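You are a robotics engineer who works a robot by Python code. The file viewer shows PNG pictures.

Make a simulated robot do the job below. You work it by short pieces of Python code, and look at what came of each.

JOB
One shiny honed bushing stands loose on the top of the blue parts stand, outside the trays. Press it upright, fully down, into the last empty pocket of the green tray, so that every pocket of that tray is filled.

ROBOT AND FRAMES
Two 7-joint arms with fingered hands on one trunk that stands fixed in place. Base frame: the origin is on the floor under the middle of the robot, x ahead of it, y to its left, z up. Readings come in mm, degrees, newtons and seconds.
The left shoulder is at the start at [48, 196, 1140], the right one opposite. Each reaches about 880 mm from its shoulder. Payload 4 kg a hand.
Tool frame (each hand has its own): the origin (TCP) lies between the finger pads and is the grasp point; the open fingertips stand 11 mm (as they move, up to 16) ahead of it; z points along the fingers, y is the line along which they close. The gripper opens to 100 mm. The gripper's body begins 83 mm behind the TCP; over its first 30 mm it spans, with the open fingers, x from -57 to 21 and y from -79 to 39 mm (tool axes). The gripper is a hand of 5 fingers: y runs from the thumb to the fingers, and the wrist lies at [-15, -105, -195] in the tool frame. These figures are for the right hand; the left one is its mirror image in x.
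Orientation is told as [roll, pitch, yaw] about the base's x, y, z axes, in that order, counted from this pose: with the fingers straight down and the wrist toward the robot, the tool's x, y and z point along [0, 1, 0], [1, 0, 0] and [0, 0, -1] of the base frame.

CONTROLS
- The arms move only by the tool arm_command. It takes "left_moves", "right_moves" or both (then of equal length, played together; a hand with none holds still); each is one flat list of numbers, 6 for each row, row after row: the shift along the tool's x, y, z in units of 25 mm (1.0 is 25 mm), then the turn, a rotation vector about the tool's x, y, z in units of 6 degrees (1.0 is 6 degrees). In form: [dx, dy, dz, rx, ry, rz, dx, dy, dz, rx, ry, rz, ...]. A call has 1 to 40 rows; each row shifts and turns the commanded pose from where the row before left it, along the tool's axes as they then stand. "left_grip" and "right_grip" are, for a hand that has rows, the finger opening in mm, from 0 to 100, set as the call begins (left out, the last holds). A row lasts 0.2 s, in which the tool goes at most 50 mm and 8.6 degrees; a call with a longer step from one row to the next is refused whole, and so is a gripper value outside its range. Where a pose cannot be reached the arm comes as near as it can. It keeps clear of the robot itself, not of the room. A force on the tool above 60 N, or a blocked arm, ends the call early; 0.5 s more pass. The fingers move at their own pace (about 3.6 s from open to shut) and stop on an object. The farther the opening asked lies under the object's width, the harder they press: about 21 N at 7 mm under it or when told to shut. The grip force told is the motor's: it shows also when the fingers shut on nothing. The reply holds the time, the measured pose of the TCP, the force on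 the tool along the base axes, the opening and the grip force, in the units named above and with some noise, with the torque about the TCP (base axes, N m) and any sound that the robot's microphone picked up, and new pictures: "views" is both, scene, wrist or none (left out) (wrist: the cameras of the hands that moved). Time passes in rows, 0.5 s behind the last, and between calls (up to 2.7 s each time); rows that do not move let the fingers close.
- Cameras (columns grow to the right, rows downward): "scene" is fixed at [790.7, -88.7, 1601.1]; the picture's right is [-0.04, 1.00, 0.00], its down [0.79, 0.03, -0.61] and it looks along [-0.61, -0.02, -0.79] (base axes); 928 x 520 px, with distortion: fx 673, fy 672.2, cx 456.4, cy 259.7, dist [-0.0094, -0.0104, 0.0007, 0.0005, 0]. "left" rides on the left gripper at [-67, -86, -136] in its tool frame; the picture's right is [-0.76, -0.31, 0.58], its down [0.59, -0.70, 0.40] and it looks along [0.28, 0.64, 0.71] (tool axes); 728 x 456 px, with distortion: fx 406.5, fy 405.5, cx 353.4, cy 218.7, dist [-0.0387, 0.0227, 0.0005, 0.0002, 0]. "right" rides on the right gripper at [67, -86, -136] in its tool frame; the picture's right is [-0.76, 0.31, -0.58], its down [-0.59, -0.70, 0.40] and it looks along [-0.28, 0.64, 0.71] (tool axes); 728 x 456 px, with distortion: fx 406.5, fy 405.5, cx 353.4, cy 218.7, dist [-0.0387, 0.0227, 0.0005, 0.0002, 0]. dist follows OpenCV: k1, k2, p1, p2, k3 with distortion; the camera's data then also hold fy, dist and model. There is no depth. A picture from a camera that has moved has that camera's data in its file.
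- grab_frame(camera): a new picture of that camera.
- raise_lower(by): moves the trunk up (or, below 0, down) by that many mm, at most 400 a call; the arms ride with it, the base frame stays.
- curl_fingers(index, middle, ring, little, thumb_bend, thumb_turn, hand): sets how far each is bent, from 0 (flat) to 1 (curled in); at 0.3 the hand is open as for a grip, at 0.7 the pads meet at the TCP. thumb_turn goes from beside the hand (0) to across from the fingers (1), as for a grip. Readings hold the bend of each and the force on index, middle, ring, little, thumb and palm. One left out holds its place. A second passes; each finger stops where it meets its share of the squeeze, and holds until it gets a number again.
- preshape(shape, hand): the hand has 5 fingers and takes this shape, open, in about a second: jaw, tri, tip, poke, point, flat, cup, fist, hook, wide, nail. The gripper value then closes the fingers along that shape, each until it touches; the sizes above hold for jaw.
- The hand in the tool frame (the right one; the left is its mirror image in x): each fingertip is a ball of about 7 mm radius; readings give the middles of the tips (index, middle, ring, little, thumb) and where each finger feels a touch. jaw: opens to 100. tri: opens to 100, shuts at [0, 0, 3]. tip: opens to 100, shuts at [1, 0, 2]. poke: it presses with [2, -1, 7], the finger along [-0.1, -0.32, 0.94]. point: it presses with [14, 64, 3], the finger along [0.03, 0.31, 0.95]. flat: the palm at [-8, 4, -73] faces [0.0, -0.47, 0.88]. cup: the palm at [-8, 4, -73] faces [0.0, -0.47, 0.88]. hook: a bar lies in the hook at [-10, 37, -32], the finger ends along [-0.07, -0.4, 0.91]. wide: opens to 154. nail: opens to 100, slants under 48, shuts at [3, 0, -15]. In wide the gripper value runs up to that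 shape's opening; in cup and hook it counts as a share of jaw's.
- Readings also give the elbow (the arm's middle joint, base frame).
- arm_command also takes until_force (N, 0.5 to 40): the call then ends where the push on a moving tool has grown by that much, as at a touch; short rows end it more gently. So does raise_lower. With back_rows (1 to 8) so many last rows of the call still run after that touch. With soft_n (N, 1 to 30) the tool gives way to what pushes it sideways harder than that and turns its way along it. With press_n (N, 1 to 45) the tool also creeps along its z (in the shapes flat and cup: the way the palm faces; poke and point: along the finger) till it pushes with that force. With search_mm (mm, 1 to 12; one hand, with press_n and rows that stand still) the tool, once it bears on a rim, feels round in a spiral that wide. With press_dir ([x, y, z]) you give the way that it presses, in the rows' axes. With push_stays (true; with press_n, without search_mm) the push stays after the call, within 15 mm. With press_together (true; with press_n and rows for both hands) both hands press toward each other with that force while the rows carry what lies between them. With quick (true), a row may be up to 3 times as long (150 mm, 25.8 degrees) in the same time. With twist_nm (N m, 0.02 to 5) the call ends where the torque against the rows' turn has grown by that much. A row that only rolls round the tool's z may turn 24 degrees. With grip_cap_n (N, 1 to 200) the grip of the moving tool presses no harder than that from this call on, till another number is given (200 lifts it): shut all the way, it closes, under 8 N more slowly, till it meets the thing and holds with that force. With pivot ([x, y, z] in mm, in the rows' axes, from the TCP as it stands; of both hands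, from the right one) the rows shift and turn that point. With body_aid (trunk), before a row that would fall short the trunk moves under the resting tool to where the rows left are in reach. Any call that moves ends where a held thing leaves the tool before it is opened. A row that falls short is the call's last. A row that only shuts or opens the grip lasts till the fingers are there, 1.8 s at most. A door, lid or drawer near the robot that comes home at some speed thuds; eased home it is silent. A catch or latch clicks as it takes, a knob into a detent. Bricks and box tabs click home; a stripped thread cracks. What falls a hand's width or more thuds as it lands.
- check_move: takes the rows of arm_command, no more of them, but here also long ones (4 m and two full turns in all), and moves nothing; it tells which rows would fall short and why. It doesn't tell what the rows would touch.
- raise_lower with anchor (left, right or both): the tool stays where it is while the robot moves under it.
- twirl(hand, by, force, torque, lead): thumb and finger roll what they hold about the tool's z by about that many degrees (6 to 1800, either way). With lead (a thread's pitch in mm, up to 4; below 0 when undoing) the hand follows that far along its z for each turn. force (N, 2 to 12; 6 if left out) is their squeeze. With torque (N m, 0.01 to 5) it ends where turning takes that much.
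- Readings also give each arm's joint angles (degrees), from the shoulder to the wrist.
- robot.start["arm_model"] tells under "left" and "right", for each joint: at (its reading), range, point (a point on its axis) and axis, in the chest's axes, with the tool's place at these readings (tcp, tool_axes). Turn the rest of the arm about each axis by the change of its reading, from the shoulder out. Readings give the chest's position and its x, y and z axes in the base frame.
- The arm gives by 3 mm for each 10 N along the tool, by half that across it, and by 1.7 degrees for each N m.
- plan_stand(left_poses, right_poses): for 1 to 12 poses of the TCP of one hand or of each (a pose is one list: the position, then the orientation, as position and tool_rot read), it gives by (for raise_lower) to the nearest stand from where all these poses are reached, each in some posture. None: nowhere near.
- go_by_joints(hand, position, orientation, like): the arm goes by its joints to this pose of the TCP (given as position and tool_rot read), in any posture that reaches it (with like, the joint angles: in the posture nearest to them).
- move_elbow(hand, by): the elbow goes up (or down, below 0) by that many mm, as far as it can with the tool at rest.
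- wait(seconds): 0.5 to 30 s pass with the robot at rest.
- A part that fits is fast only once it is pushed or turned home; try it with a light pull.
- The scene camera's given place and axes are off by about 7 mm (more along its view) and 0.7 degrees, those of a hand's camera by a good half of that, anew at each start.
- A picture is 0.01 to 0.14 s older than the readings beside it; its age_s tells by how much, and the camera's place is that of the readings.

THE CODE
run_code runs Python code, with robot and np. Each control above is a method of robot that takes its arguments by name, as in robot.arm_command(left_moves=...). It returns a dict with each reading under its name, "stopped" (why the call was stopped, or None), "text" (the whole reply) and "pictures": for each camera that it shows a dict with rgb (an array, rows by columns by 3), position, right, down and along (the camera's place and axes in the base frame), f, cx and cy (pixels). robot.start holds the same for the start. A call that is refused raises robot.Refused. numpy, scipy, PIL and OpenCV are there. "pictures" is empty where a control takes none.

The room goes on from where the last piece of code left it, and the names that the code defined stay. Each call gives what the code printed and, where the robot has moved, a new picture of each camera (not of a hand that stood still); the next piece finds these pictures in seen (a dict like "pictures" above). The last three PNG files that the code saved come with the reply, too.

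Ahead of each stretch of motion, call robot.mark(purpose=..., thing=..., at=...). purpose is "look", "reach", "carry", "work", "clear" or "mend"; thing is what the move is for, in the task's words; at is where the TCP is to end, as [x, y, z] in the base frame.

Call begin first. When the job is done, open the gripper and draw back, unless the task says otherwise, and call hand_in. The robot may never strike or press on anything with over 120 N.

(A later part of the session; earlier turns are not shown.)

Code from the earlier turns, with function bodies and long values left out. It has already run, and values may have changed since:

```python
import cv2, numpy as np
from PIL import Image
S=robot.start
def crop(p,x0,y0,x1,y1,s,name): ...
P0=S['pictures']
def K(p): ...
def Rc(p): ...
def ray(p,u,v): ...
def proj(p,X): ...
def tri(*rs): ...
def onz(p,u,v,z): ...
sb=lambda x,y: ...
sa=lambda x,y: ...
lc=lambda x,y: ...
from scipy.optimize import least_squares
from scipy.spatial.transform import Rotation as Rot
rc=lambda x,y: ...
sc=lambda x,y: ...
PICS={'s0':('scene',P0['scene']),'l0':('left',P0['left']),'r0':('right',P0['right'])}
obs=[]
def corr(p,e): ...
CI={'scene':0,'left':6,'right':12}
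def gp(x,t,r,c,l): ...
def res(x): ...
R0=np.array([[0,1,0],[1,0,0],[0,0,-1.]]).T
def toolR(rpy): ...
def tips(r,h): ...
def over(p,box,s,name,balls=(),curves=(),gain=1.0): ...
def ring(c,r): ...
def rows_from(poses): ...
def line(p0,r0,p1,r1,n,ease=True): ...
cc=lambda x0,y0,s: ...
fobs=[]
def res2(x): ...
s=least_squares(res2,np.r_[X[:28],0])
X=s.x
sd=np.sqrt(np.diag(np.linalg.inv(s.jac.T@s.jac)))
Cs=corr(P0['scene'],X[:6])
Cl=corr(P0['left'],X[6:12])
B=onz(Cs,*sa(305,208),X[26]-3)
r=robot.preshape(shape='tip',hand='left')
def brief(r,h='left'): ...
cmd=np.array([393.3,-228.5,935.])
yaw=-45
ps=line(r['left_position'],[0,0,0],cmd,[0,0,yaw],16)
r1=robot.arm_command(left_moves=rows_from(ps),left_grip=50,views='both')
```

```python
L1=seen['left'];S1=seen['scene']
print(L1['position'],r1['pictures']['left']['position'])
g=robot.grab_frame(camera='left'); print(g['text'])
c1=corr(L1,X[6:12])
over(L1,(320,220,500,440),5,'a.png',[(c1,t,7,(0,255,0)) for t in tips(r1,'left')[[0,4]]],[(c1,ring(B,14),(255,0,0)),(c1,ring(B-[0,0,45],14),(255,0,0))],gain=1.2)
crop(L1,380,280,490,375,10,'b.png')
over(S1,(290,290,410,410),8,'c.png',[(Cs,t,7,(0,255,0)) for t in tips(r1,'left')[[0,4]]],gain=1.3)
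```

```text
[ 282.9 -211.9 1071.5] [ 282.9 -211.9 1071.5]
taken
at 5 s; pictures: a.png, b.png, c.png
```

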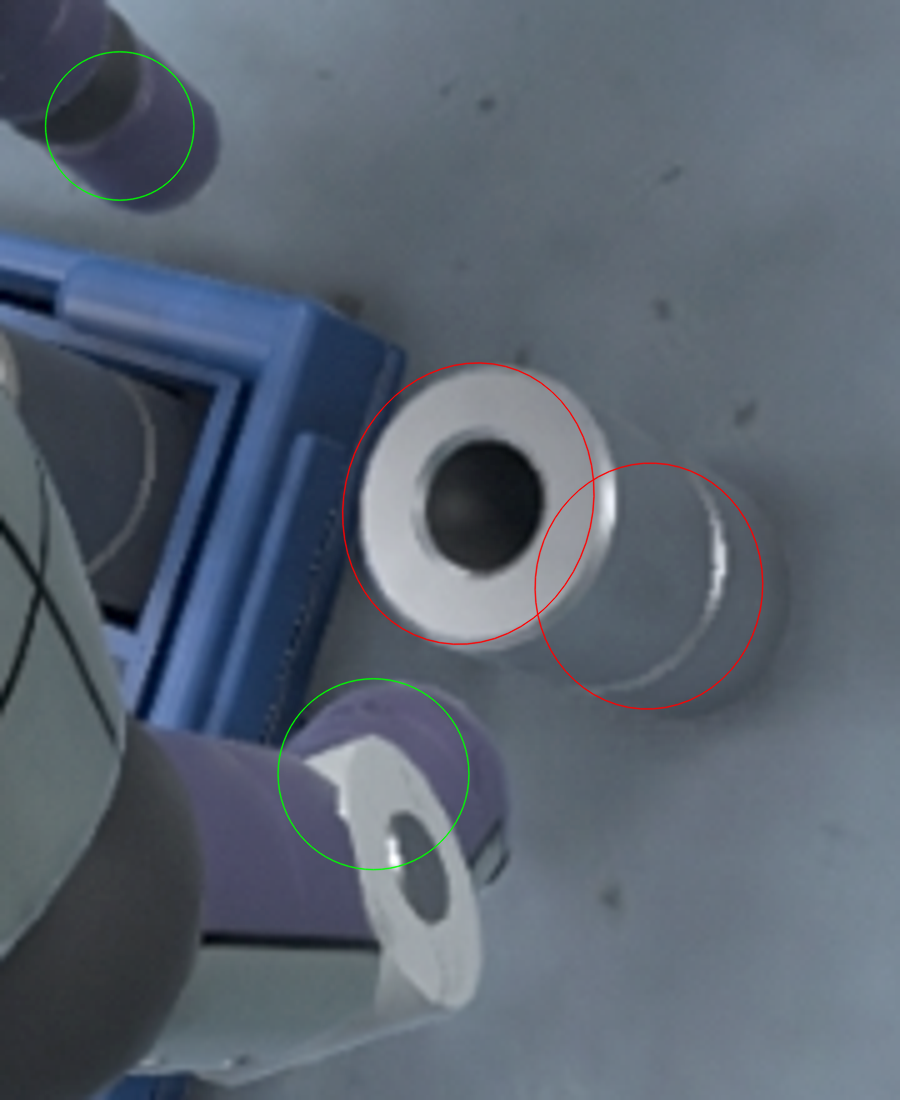

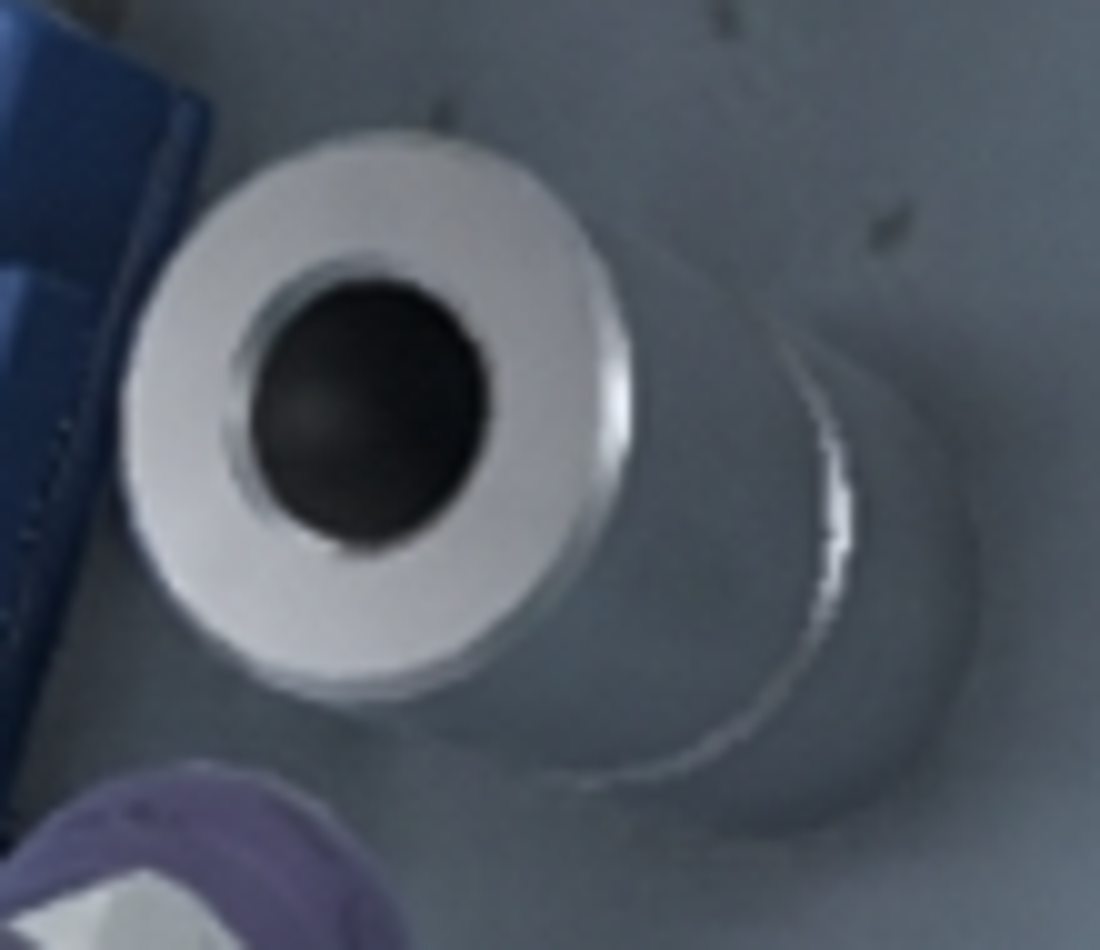

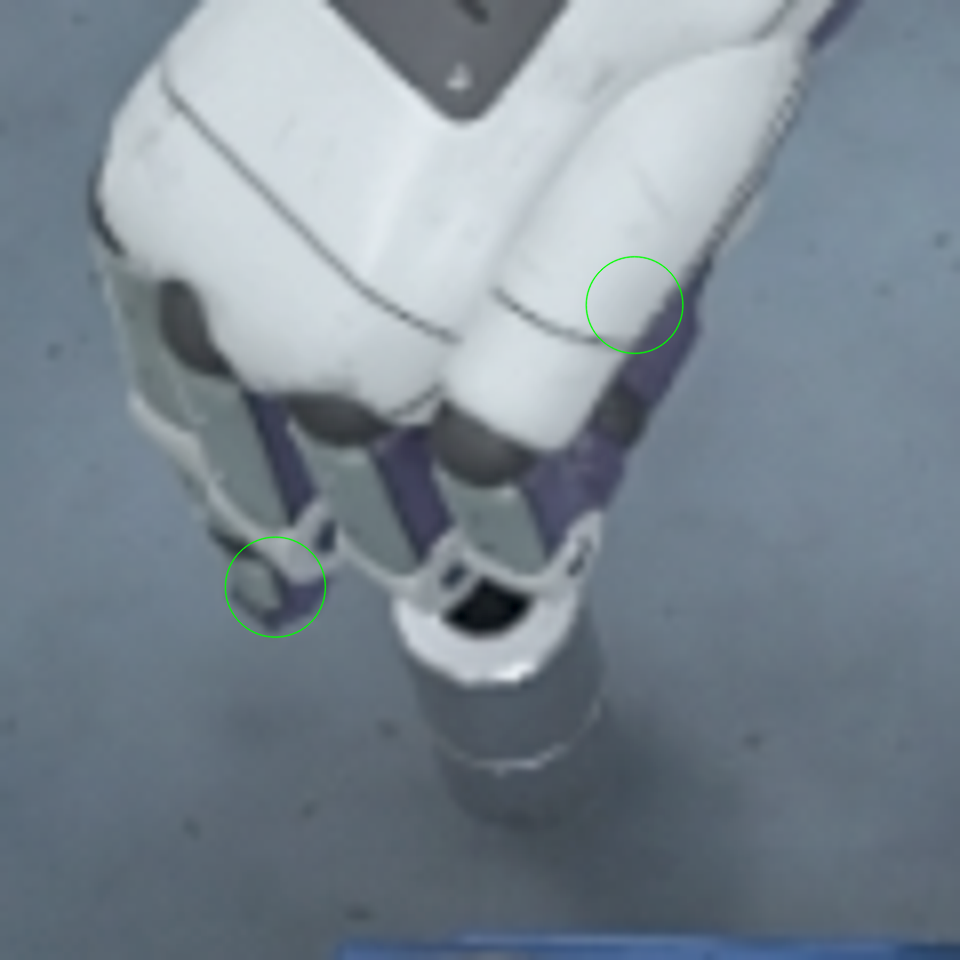

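```python
PICS['l1']=('left',L1)
ca=cc(320,220,5)
obs.append(('l1','b',-.5,-.5,'w',ca(233,378)))
T1=tips(r1,'left')
fobs+= [('l1',T1[0],ca(146,139),1.5),('l1',T1[4],ca(400,790),2.5),('s0',T1[0],cc(290,290,8)(275,580),1.2)]
bobs=[('s0',sa(305,208)),('l1',cc(380,280,10)(364,406))]
def res3(x):
    C={k:corr(p,x[CI[n]:CI[n]+6]) for k,(n,p) in PICS.items()}
    return np.concatenate([(proj(C[k],x[29:32])[0]-uv)/.4 for k,uv in bobs]+[res2(x)])
s=least_squares(res3,np.r_[X[:29],B]); X=s.x
sd=np.sqrt(np.diag(np.linalg.inv(s.jac.T@s.jac)))
print(X[:18].reshape(3,6),X[18:],sd[18:],s.fun[:36],s.fun[-20:],sep='\n')
Cs=corr(P0['scene'],X[:6]);Cl=corr(P0['left'],X[6:12]);Cr=corr(P0['right'],X[12:18]);B=X[29:32]
c1=corr(L1,X[6:12])
G1=g['pictures']['left']
over(G1,(170,220,500,456),4,'a.png',[(c1,t,7,(0,255,0)) for t in T1[[0,4]]],[(c1,ring(B-[0,0,h],14.2),(255,0,0)) for h in (1,45)]+[(c1,ring(gp(X,'b',a,b,'t'),14),(255,0,0)) for a,b in ((0,2),(2,2))],gain=1.2)
over(P0['left'],(480,270,680,450),6,'b.png',[],[(Cl,ring(gp(X,'g',a,b,'t')-[0,0,1],14.2),(255,0,0)) for a in range(3) for b in range(3)]+[(Cl,np.array([gp(X,'g',1.465,b,'w')-[0,0,h] for b in (.535,1.465)]),(255,255,0)) for h in (0,10)],gain=1.4)
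```

```text
[[ 1.13 -5.4   9.09  0.28  0.11  0.88]
 [-4.45 -2.86  4.7  -0.19  0.41 -0.05]
 [-2.53  1.42 -3.27  0.13 -0.14  0.3 ]]
[ 503.5    65.32   -0.21  502.62 -184.01   -0.15   35.99   36.03  892.09  859.73    1.29  393.08 -228.88  887.71]
[0.47 0.42 0.14 0.5  0.36 0.14 0.07 0.07 1.48 1.52 1.38 0.58 0.38 1.62]
[-0.73 -0.01 -0.05  0.3  -0.66 -0.19  0.78  0.12  0.11  0.07 -0.5   0.65 -0.58  0.09 -1.   -1.11  0.3   0.59  0.42 -1.28  1.4   0.18 -0.42  0.17
  1.13  0.52  0.22  0.18  0.35  0.09 -1.61 -0.76 -0.62 -0.66  0.05  0.73]
[-0.18 -0.23  0.28 -1.35  1.3   0.7   0.27  2.21 -2.02 -1.3   1.34 -0.78  1.64 -0.19 -1.15  0.64 -0.93  0.51 -0.55  1.19]
at 5 s; pictures: a.png, b.png
```

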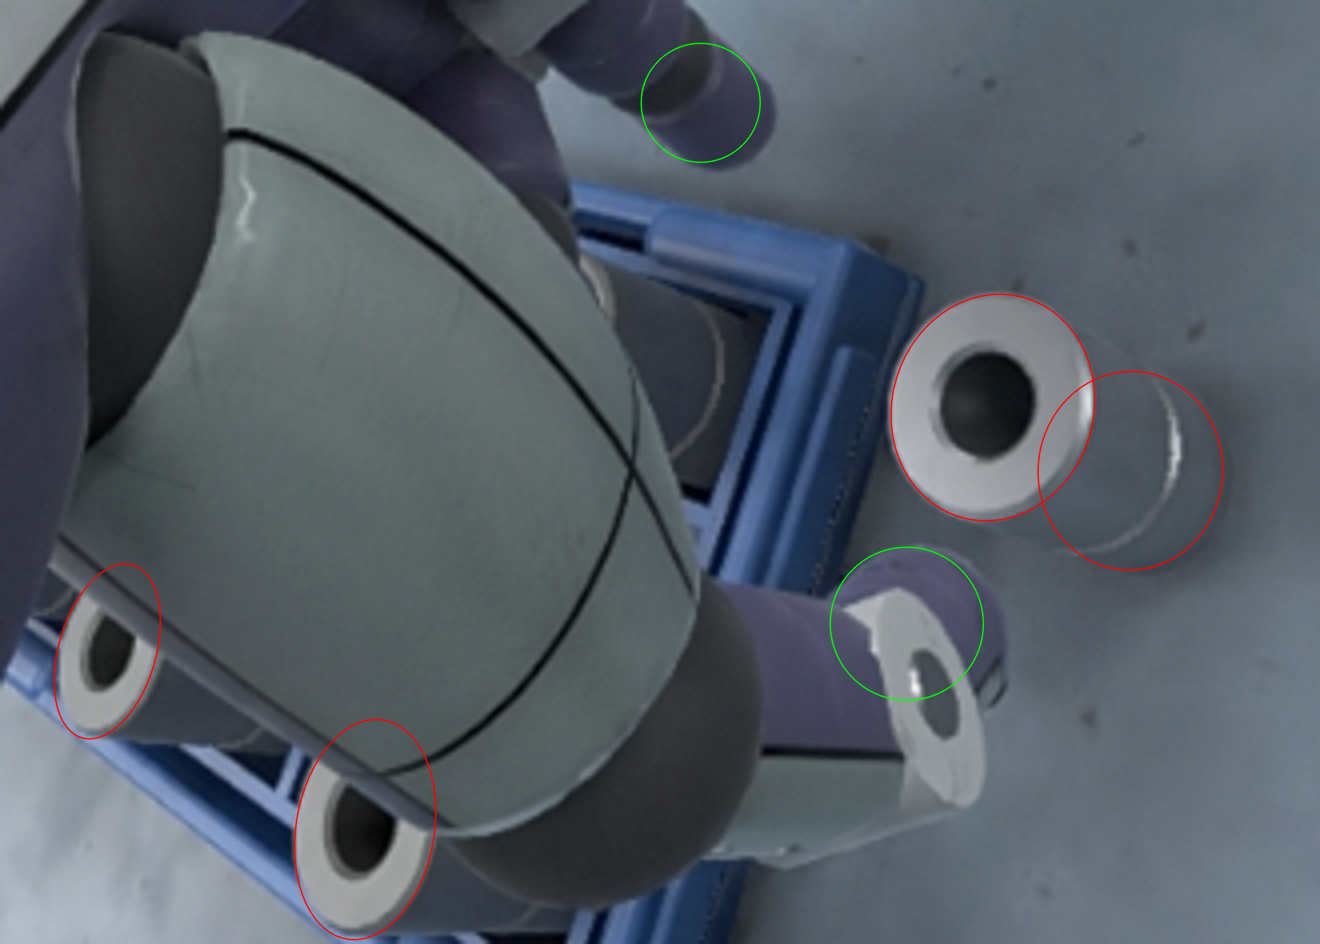

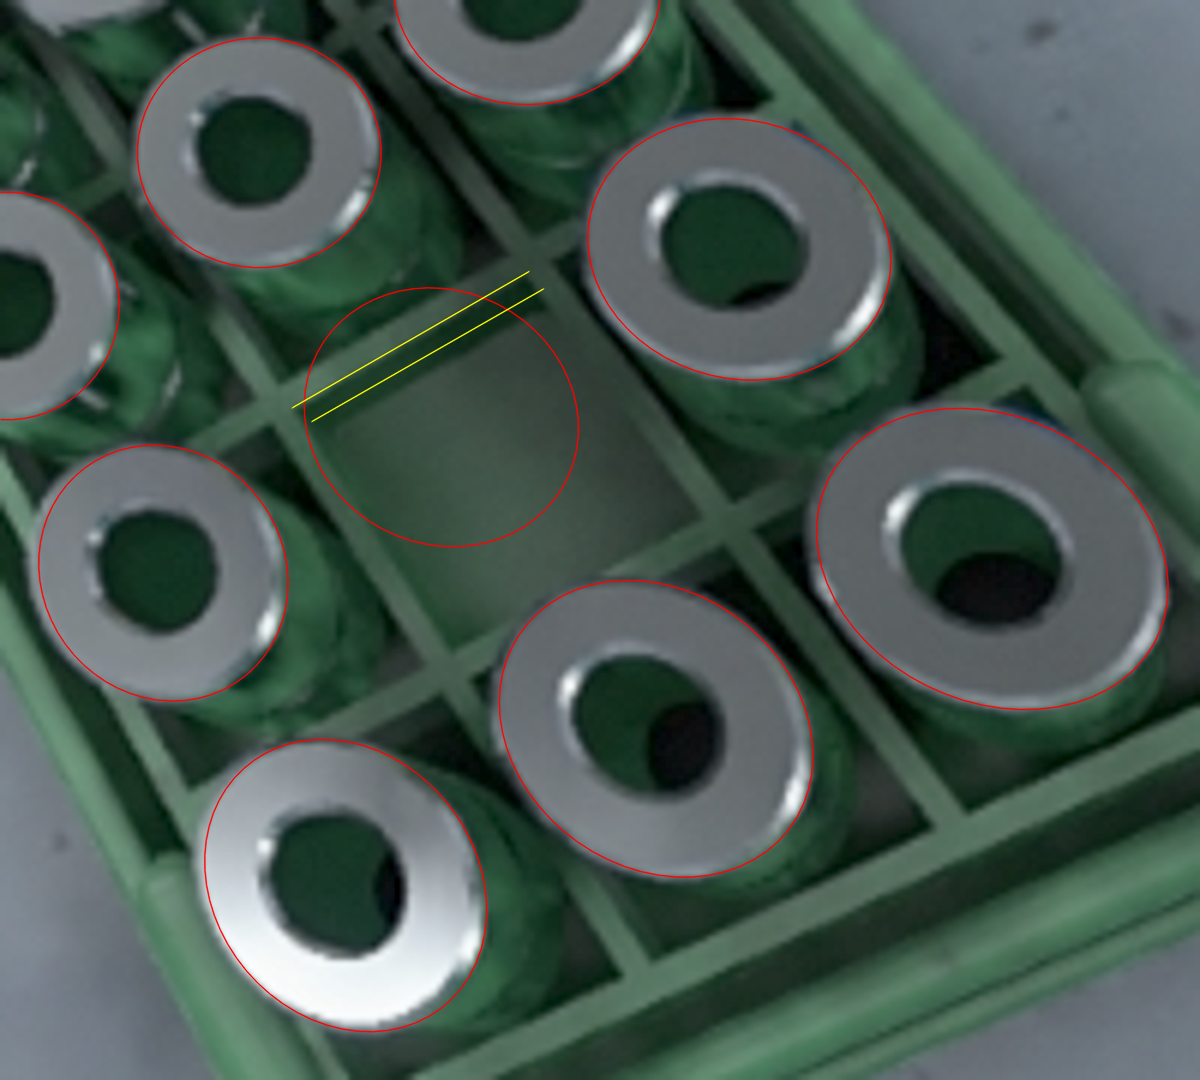

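```python
def go(to,n,ease=True,pad=0,**kw):
    global cmd
    ps=line(cmd,[0,0,yaw],to,[0,0,yaw],n,ease)
    r=robot.arm_command(left_moves=rows_from(ps)+[0.]*6*pad,**kw); cmd=np.array(to,float); brief(r); return r
robot.mark(purpose="reach",thing="loose shiny honed bushing",at=[393.2,-228.9,883])
r2=go([393.2,-228.9,883],7,pad=1,views='both')
def show(r,C,name='a.png',extra=()):
    p=r['pictures']['left'];c=corr(p,X[6:12])
    over(p,(290,200,520,430),5,name,[(c,t,7,(0,255,0)) for t in tips(r,'left')[[0,4]]],[(c,ring(np.array(C)-[0,0,h],14.3),(255,0,0)) for h in (1,45)]+[(c,e,(255,255,0)) for e in extra],gain=1.3)
show(r2,B)
print(toolR(r2['left_tool_rot']).T@(B-r2['left_position']))
```

```text
stopped None t 6.5
left_position: [392.1, -225.6, 883.0]
left_tool_rot: [0.1, 0.0, -45.1]
left_ft_force: [0.3, 0.4, 0.4]
left_ft_torque: [-0.03, -0.03, 0.03]
left_opening: 53.5
left_grip_force: 0.0
left_shape: tip
left_bend: [0.49, 0.91, 0.93, 0.96, 0.49, 1.0]
left_finger forces: [0.1, 0.0, 0.0, 0.0, 0.1, 0.0]
left_fingertips: [[0.5, 32.3, 4.6], [8.6, -11.9, -31.7], [24.2, -17.7, -41.2], [35.0, -16.3, -49.2], [0.1, -32.9, 3.3]]
left_joint angles: [76.7, 0.6, -84.6, 106.6, 41.9, -80.3, 58.4]
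left_elbow: [373.3, 168.8, 1029.9]
left joints allow a turn about the tool's z of: [130.0, -80.0]
[-1.61  3.01 -4.72]
at 7 s; pictures: scene, left, a.png
```

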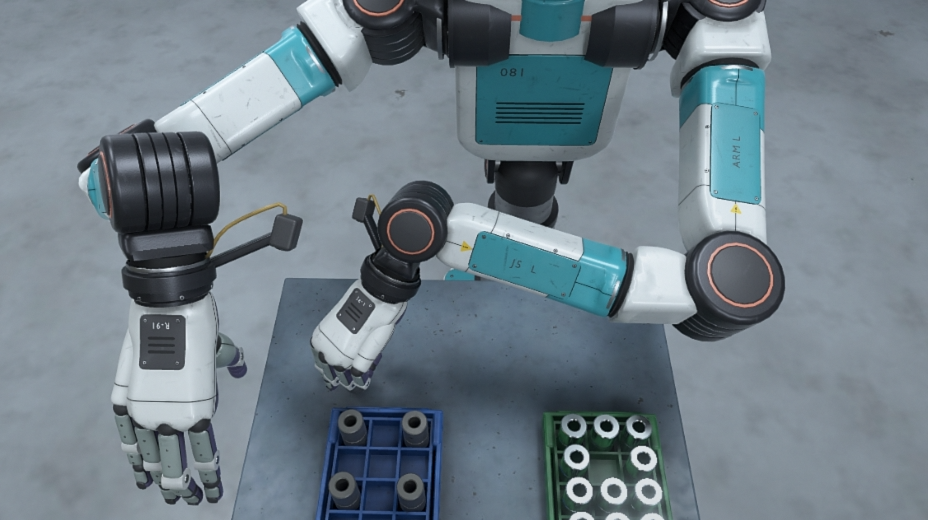

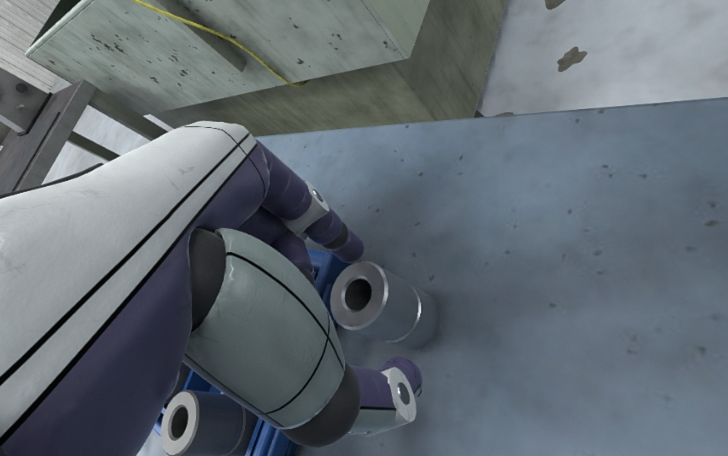

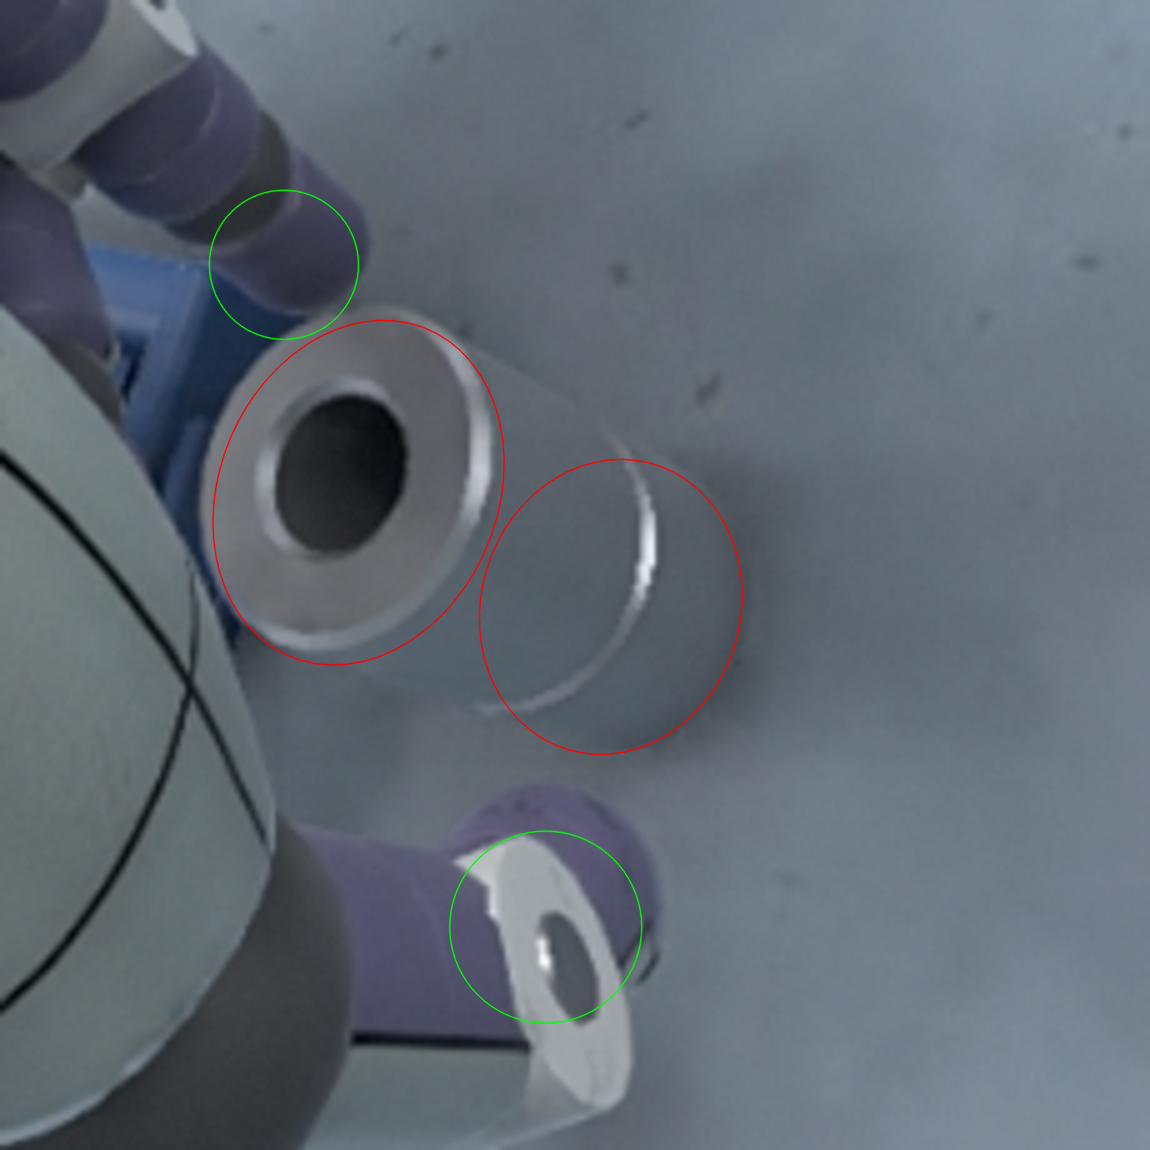

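```python
for rr in (S,r1,r2):
    p=rr['pictures']['left'];Rt=toolR(rr['left_tool_rot'])
    print(Rt.T@(p['position']-np.array(rr['left_position'])),(Rt.T@Rc(p)).T.round(4).tolist(),p['age_s'],p['position'])
for i in range(3):
    p=robot.grab_frame(camera='left')['pictures']['left'];print(p['position'],p['along'])
L2=p
crop(L2,320,250,450,360,9,'a.png')
```

```text
[ -65.6  -87.  -136.8] [[-0.7566, -0.3083, 0.5767], [0.5893, -0.7037, 0.3969], [0.2835, 0.6401, 0.7141]] 0.016 [ 423.9   40.6 1193.9]
[ -66.24  -88.37 -135.06] [[-0.7577, -0.3069, 0.5759], [0.5884, -0.7028, 0.3997], [0.2821, 0.6417, 0.7131]] 0.04 [ 282.9 -211.9 1071.5]
[ -67.44  -85.51 -136.52] [[-0.7568, -0.3083, 0.5763], [0.5898, -0.7021, 0.3991], [0.2816, 0.6419, 0.7132]] 0.046 [ 283.8 -212.8 1019.4]
[ 283.8 -212.8 1019.4] [ 0.65 -0.26 -0.71]
[ 283.8 -212.8 1019.4] [ 0.65 -0.26 -0.71]
[ 283.8 -212.8 1019.4] [ 0.65 -0.26 -0.71]
at 7 s; pictures: a.png
```

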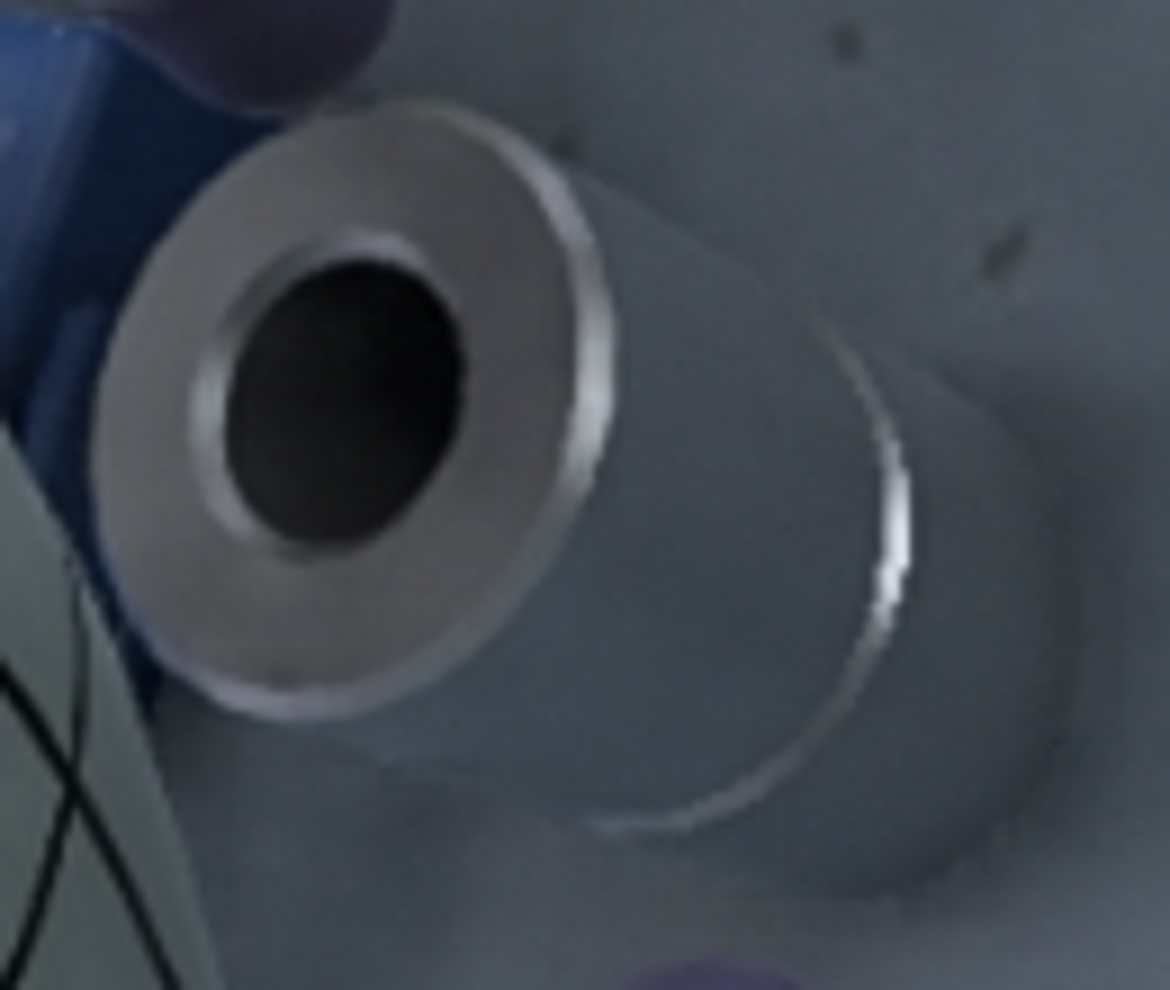

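```python
CT=np.array([-66.7,-86.3,-136.1])
def tcp(r): return r['pictures']['left']['position']-toolR(r['left_tool_rot'])@CT
def tips(r,h):
    p=tcp(r) if h=='left' and 'left' in r['pictures'] else np.array(r[h+'_position'])
    return p+np.array(r[h+'_fingertips'])@toolR(r[h+'_tool_rot']).T
fobs=[]
for t,uv in zip(tips(S,'left'),[(272,1005),(388,1025),(522,1028),(680,940),(167,302)]): fobs.append(('s0',t,cc(650,290,6)(*uv),1.8))
for t,uv in zip(tips(S,'right'),[(686,1042),(565,1055),(432,1052),(266,962),(830,297)]): fobs.append(('s0',t,cc(100,320,6)(*uv),2.2))
for t,uv in zip(tips(S,'left')[:3],[(358,247),(273,334),(162,392)]): fobs.append(('l0',t,cc(250,140,4)(*uv),2))
PICS['l2']=('left',L2)
for k,rr in (('l1',r1),('l2',r2)):
    T=tips(rr,'left'); fobs+= [(k,T[0],ca(146,139),2),(k,T[4],ca(400,790),3)]
fobs+=[('s0',tips(r1,'left')[0],cc(290,290,8)(275,580),1.2)]
bobs=[('s0',sa(305,208)),('l1',cc(380,280,10)(364,406)),('l2',cc(320,250,9)(332,397))]
s=least_squares(res3,X); X=s.x
sd=np.sqrt(np.diag(np.linalg.inv(s.jac.T@s.jac)))
print(X[:18].reshape(3,6),X[18:],sd[18:],s.fun[:42],s.fun[-20:],sep='\n')
Cs=corr(P0['scene'],X[:6]);Cl=corr(P0['left'],X[6:12]);B=X[29:32]
show(r2,B)
print(tcp(r2),toolR(r2['left_tool_rot']).T@(B-tcp(r2)))
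```

```text
[[ 1.14 -5.18  7.66  0.39  0.18  0.87]
 [-4.21 -0.61  4.03  0.09  0.19 -0.05]
 [-3.13  1.06 -4.41  0.14 -0.12  0.37]]
[ 503.05   66.48   -0.28  502.14 -182.94   -0.19   35.94   35.95  893.18  861.09    0.69  392.46 -227.67  889.84]
[0.51 0.43 0.14 0.56 0.39 0.14 0.07 0.07 1.48 1.52 1.37 0.6  0.35 1.56]
[-0.64 -0.89 -1.46 -1.96  1.03  1.83 -0.41 -0.56  0.53 -0.35  0.06 -0.39 -0.36 -0.03 -0.43 -0.18 -0.92 -0.44 -0.21  0.49 -0.14 -0.53  0.41  0.25
 -0.57  0.32  0.59  0.02 -0.51 -0.33 -0.34 -0.41 -0.1   0.09  0.33 -0.01 -0.15  0.19  0.38  0.04  0.91  0.94]
[-0.19 -0.66  0.29 -1.29  1.09  0.98  0.46  2.17 -1.91 -0.28  1.15  0.36  0.74 -0.2  -1.42  0.48 -1.26  0.55 -0.47  1.49]
[ 392.13 -226.68  883.42] [-0.46  0.94 -6.42]
at 7 s; pictures: a.png
```

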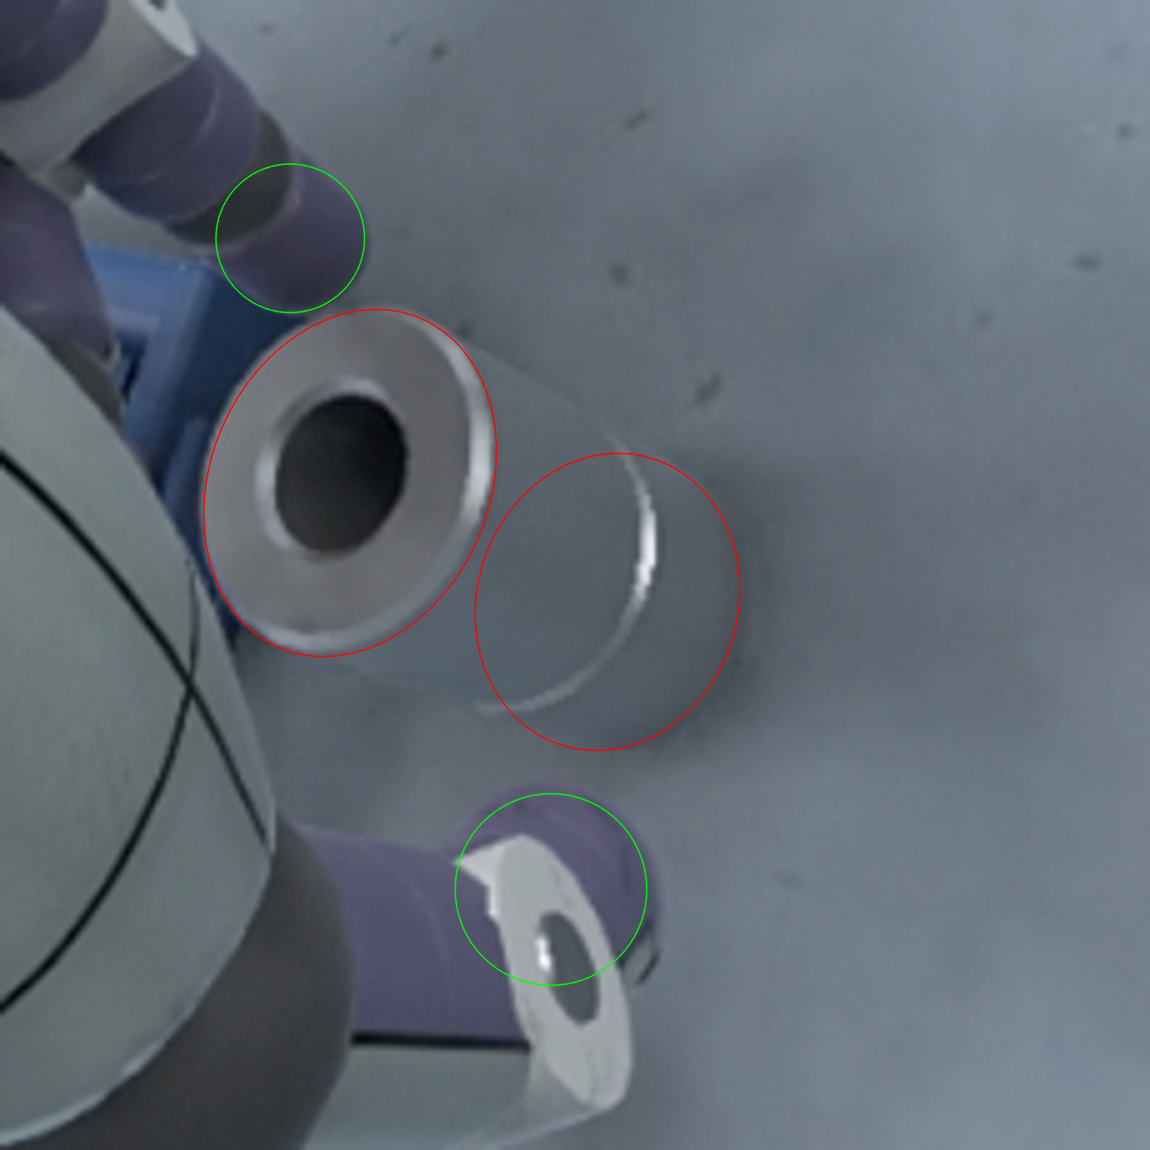

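```python
robot.mark(purpose="reach",thing="loose shiny honed bushing",at=[392.7,-228,884.5])
r3=go(cmd+[0.6,-1.3,1.2],2,pad=6,left_grip=0,grip_cap_n=15,views='both')
show(r3,B);print(tcp(r3))
```

```text
stopped None t 10.5
left_position: [392.2, -229.0, 884.4]
left_tool_rot: [0.1, 0.1, -45.1]
left_ft_force: [-0.1, -0.7, -0.2]
left_mean force: [-0.24, 0.09, -0.12]
left_ft_torque: [0.04, -0.01, 0.01]
left_opening: 23.9
left_grip_force: 15.6
left_shape: tip
left_bend: [0.61, 1.0, 1.0, 1.0, 0.59, 1.0]
left_finger forces: [14.9, 0.0, 0.0, 0.1, 14.8, 0.1]
left_fingertips: [[-2.0, 17.6, 3.6], [8.6, -15.7, -49.5], [23.2, -20.1, -55.1], [31.0, -17.8, -62.8], [-0.7, -21.2, 3.4]]
left_touch: [[-1.8, 12.7, 3.6], -, -, -, [-0.9, -15.8, 3.1]]
left_joint angles: [76.8, 0.3, -84.4, 106.4, 42.0, -80.4, 58.4]
left_elbow: [376.4, 168.7, 1034.6]
left joints allow a turn about the tool's z of: [130.0, -80.0]
[ 392.76 -228.71  884.97]
at 11 s; pictures: scene, left, a.png
```

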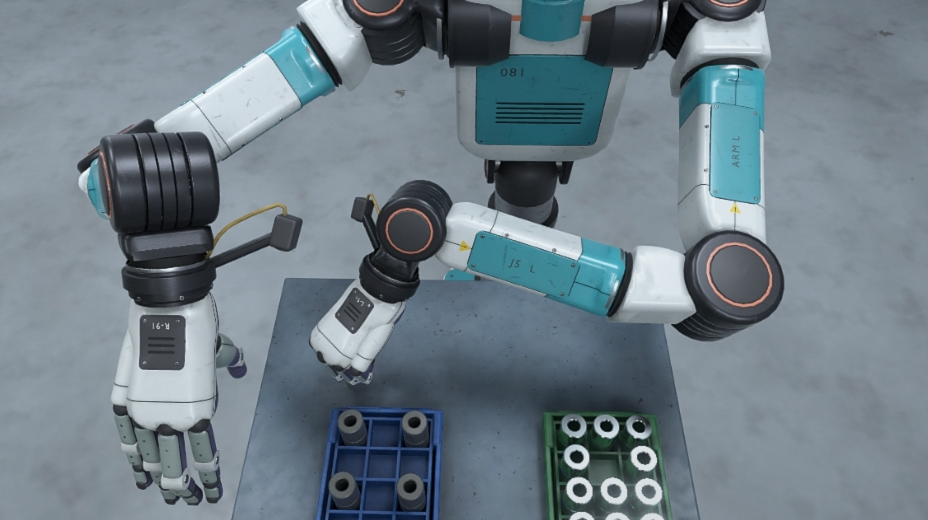

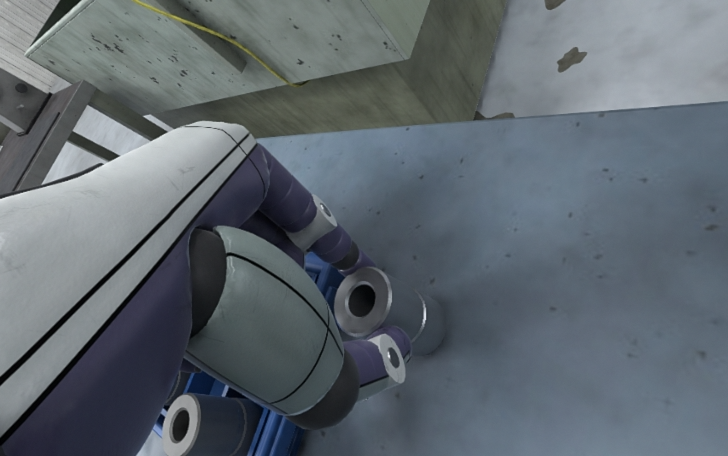

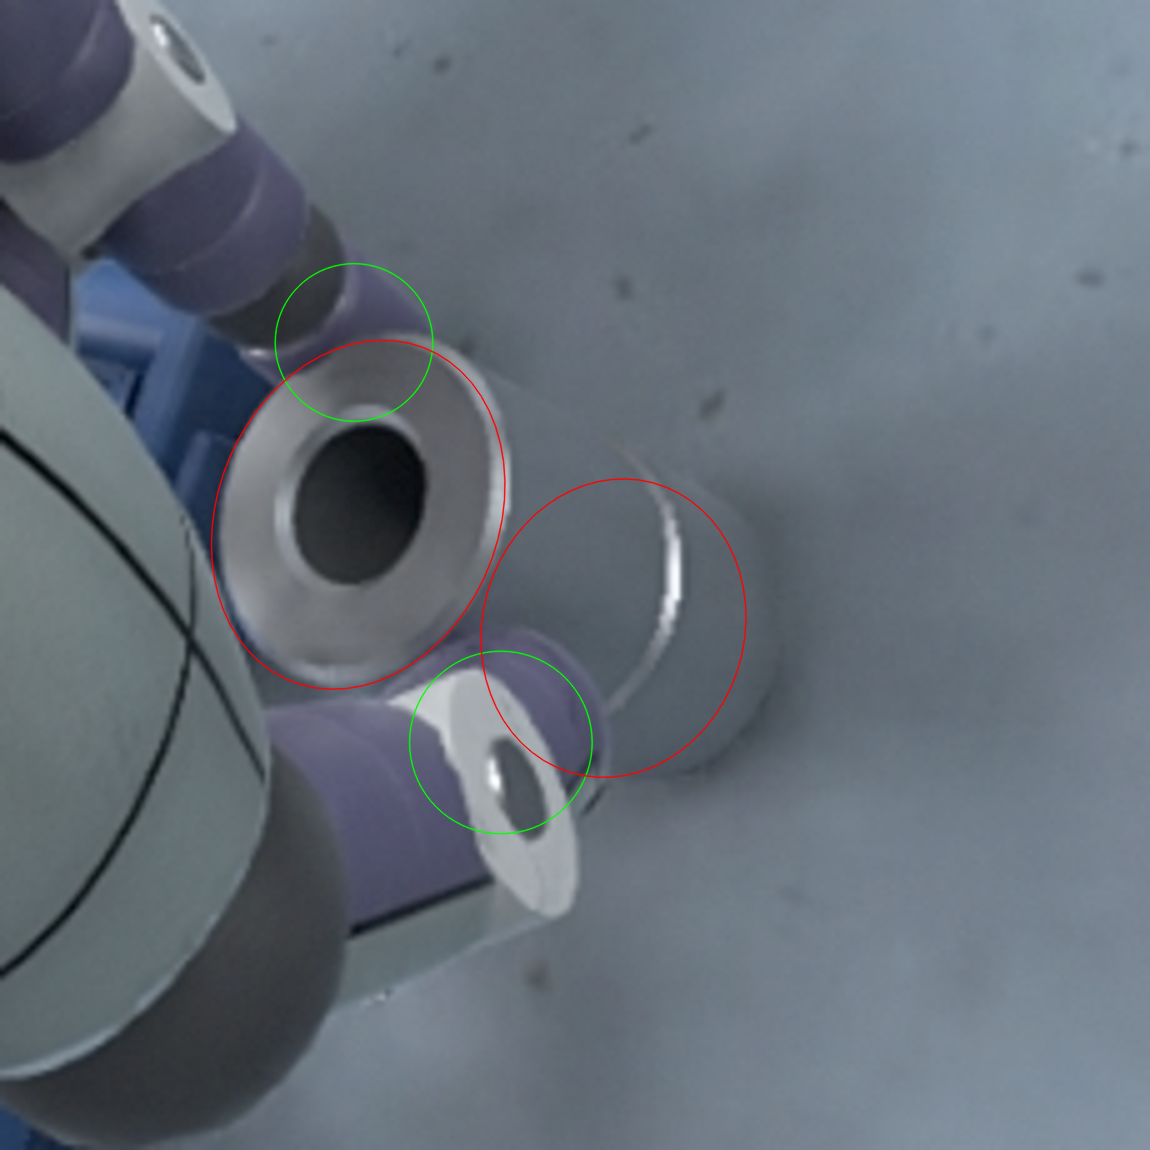

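```python
from math import comb
def bez(ctrl,n):
    ctrl=np.array(ctrl,float);m=len(ctrl)-1;u=np.linspace(0,1,600)
    P=sum(comb(m,i)*(u**i*(1-u)**(m-i))[:,None]*ctrl[i] for i in range(m+1))
    sl=np.r_[0,np.cumsum(np.linalg.norm(np.diff(P,axis=0),axis=1))]
    t=np.linspace(0,1,n+1);t=t*t*(3-2*t)*sl[-1]
    return np.array([np.interp(t,sl,P[:,k]) for k in range(3)]).T
end=np.array([506.0,64.8,945.])
path=bez([cmd,cmd+[0,0,70],cmd+[0,0,110],end+[0,0,45],end],20)
print(path)
robot.mark(purpose="carry",thing="shiny honed bushing to the empty pocket of the green tray",at=[505,66.3,888])
r4=robot.arm_command(left_moves=rows_from([(p,toolR([0,0,yaw])) for p in path])+[0.]*12,views='both');cmd=end;brief(r4)
def held(r,o=(-1.35,-1.55,-5)): return tcp(r)+toolR(r['left_tool_rot'])@np.array(o)
def traycurves(): return [ring(gp(X,'g',a,b,'t')-[0,0,1],14.3) for a in range(4) for b in range(3) if (a,b)!=(1,1)]+[np.array([gp(X,'g',a,b,'w') for a,b in ((.535,.535),(.535,1.465),(1.465,1.465),(1.465,.535),(.535,.535))])]
show(r4,held(r4),extra=traycurves());print(tcp(r4),held(r4))
```

```text
[[ 393.8  -230.2   884.2 ]
 [ 393.8  -230.2   886.94]
 [ 393.83 -230.13  894.78]
 [ 394.08 -229.48  907.14]
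 [ 395.28 -226.31  923.09]
 [ 398.8  -217.05  940.03]
 [ 405.09 -200.51  953.88]
 [ 413.21 -179.17  963.59]
 [ 422.35 -155.13  970.14]
 [ 432.08 -129.56  974.36]
 [ 442.08 -103.26  976.77]
 [ 452.12  -76.87  977.71]
 [ 461.96  -51.    977.37]
 [ 471.38  -26.22  975.9 ]
 [ 480.17   -3.11  973.4 ]
 [ 488.1    17.74  969.93]
 [ 494.94   35.73  965.53]
 [ 500.43   50.15  960.18]
 [ 504.21   60.09  953.92]
 [ 505.85   64.39  947.69]
 [ 506.     64.8   945.  ]]
stopped stopped in row 14 (left hand): the held thing left the tool; the commanded pose is now the measured one t 13.9
left_position: [470.7, -18.1, 976.3]
left_tool_rot: [0.0, 0.0, -45.1]
left_ft_force: [-0.9, -0.4, -0.4]
left_ft_torque: [0.0, 0.01, 0.01]
left_opening: 0.0
left_grip_force: 0.1
left_shape: tip
left_bend: [0.71, 0.91, 0.94, 0.96, 0.7, 1.0]
left_finger forces: [0.1, 0.0, 0.0, 0.0, 0.0, 0.0]
left_fingertips: [[-1.6, 5.8, 0.9], [9.4, -10.8, -31.8], [24.4, -17.7, -40.8], [32.6, -15.8, -48.3], [0.2, -9.0, 3.3]]
left_joint angles: [80.5, 33.6, -67.3, 119.9, 63.8, -78.7, 36.7]
left_elbow: [342.4, 363.4, 1074.4]
left joints allow a turn about the tool's z of: [200.0, -170.0]
heard: thud
stopped in row 14 (left hand): the held thing left the tool; the commanded pose is now the measured one
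[471.66 -16.95 976.3 ] [469.61 -16.8  981.3 ]
at 14 s; pictures: scene, left, a.png
```

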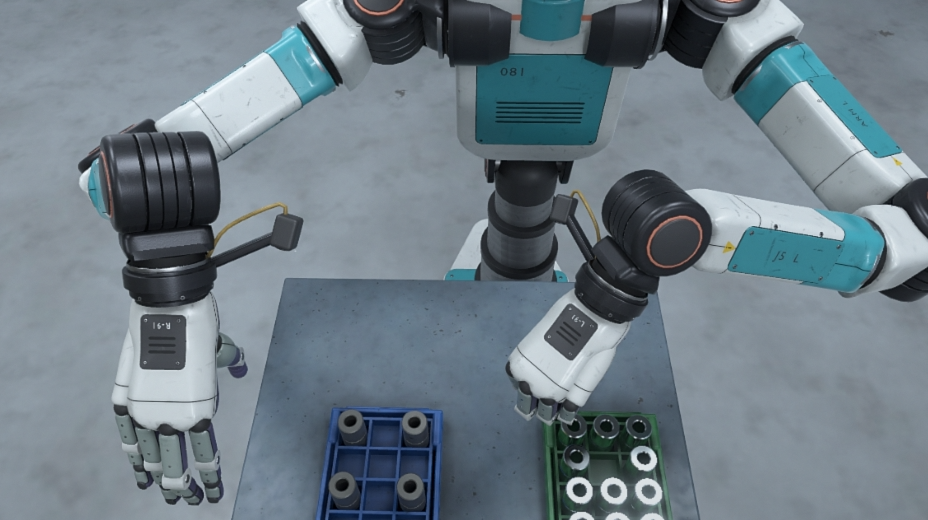

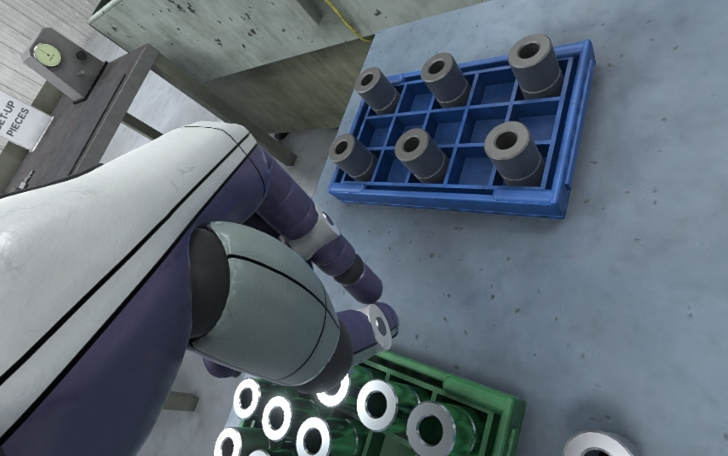

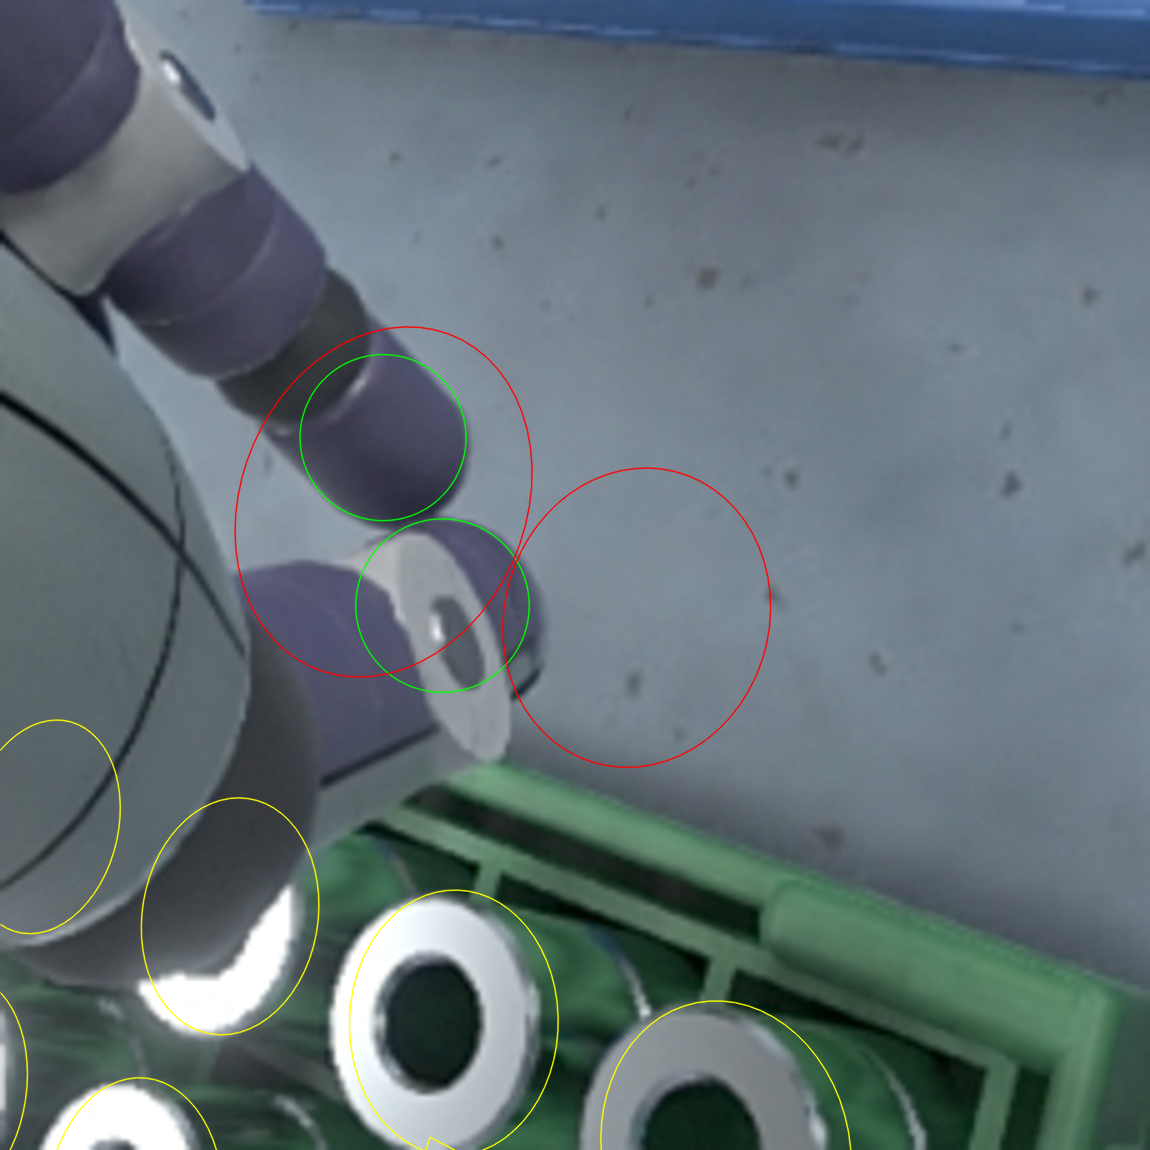

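```python
ims=[]
for i in range(2):
    g=robot.grab_frame(camera='left');L4=g['pictures']['left'];print(g.get('t'),L4['position'])
    ims.append(L4['rgb'])
S4=robot.grab_frame(camera='scene')['pictures']['scene'];R4=robot.grab_frame(camera='right')['pictures']['right']
Image.fromarray(np.vstack([ims[1],R4['rgb']])).save('a.png');crop(S4,400,250,720,520,4,'b.png')
crop(L4,500,380,700,456,6,'c.png')
print(onz(corr(L4,X[6:12]),600,460,890))
```

```text
None [ 364.    -3.  1112.1]
None [ 364.    -3.  1112.1]
[393.48  14.08 890.  ]
at 14 s; pictures: a.png, b.png, c.png
```

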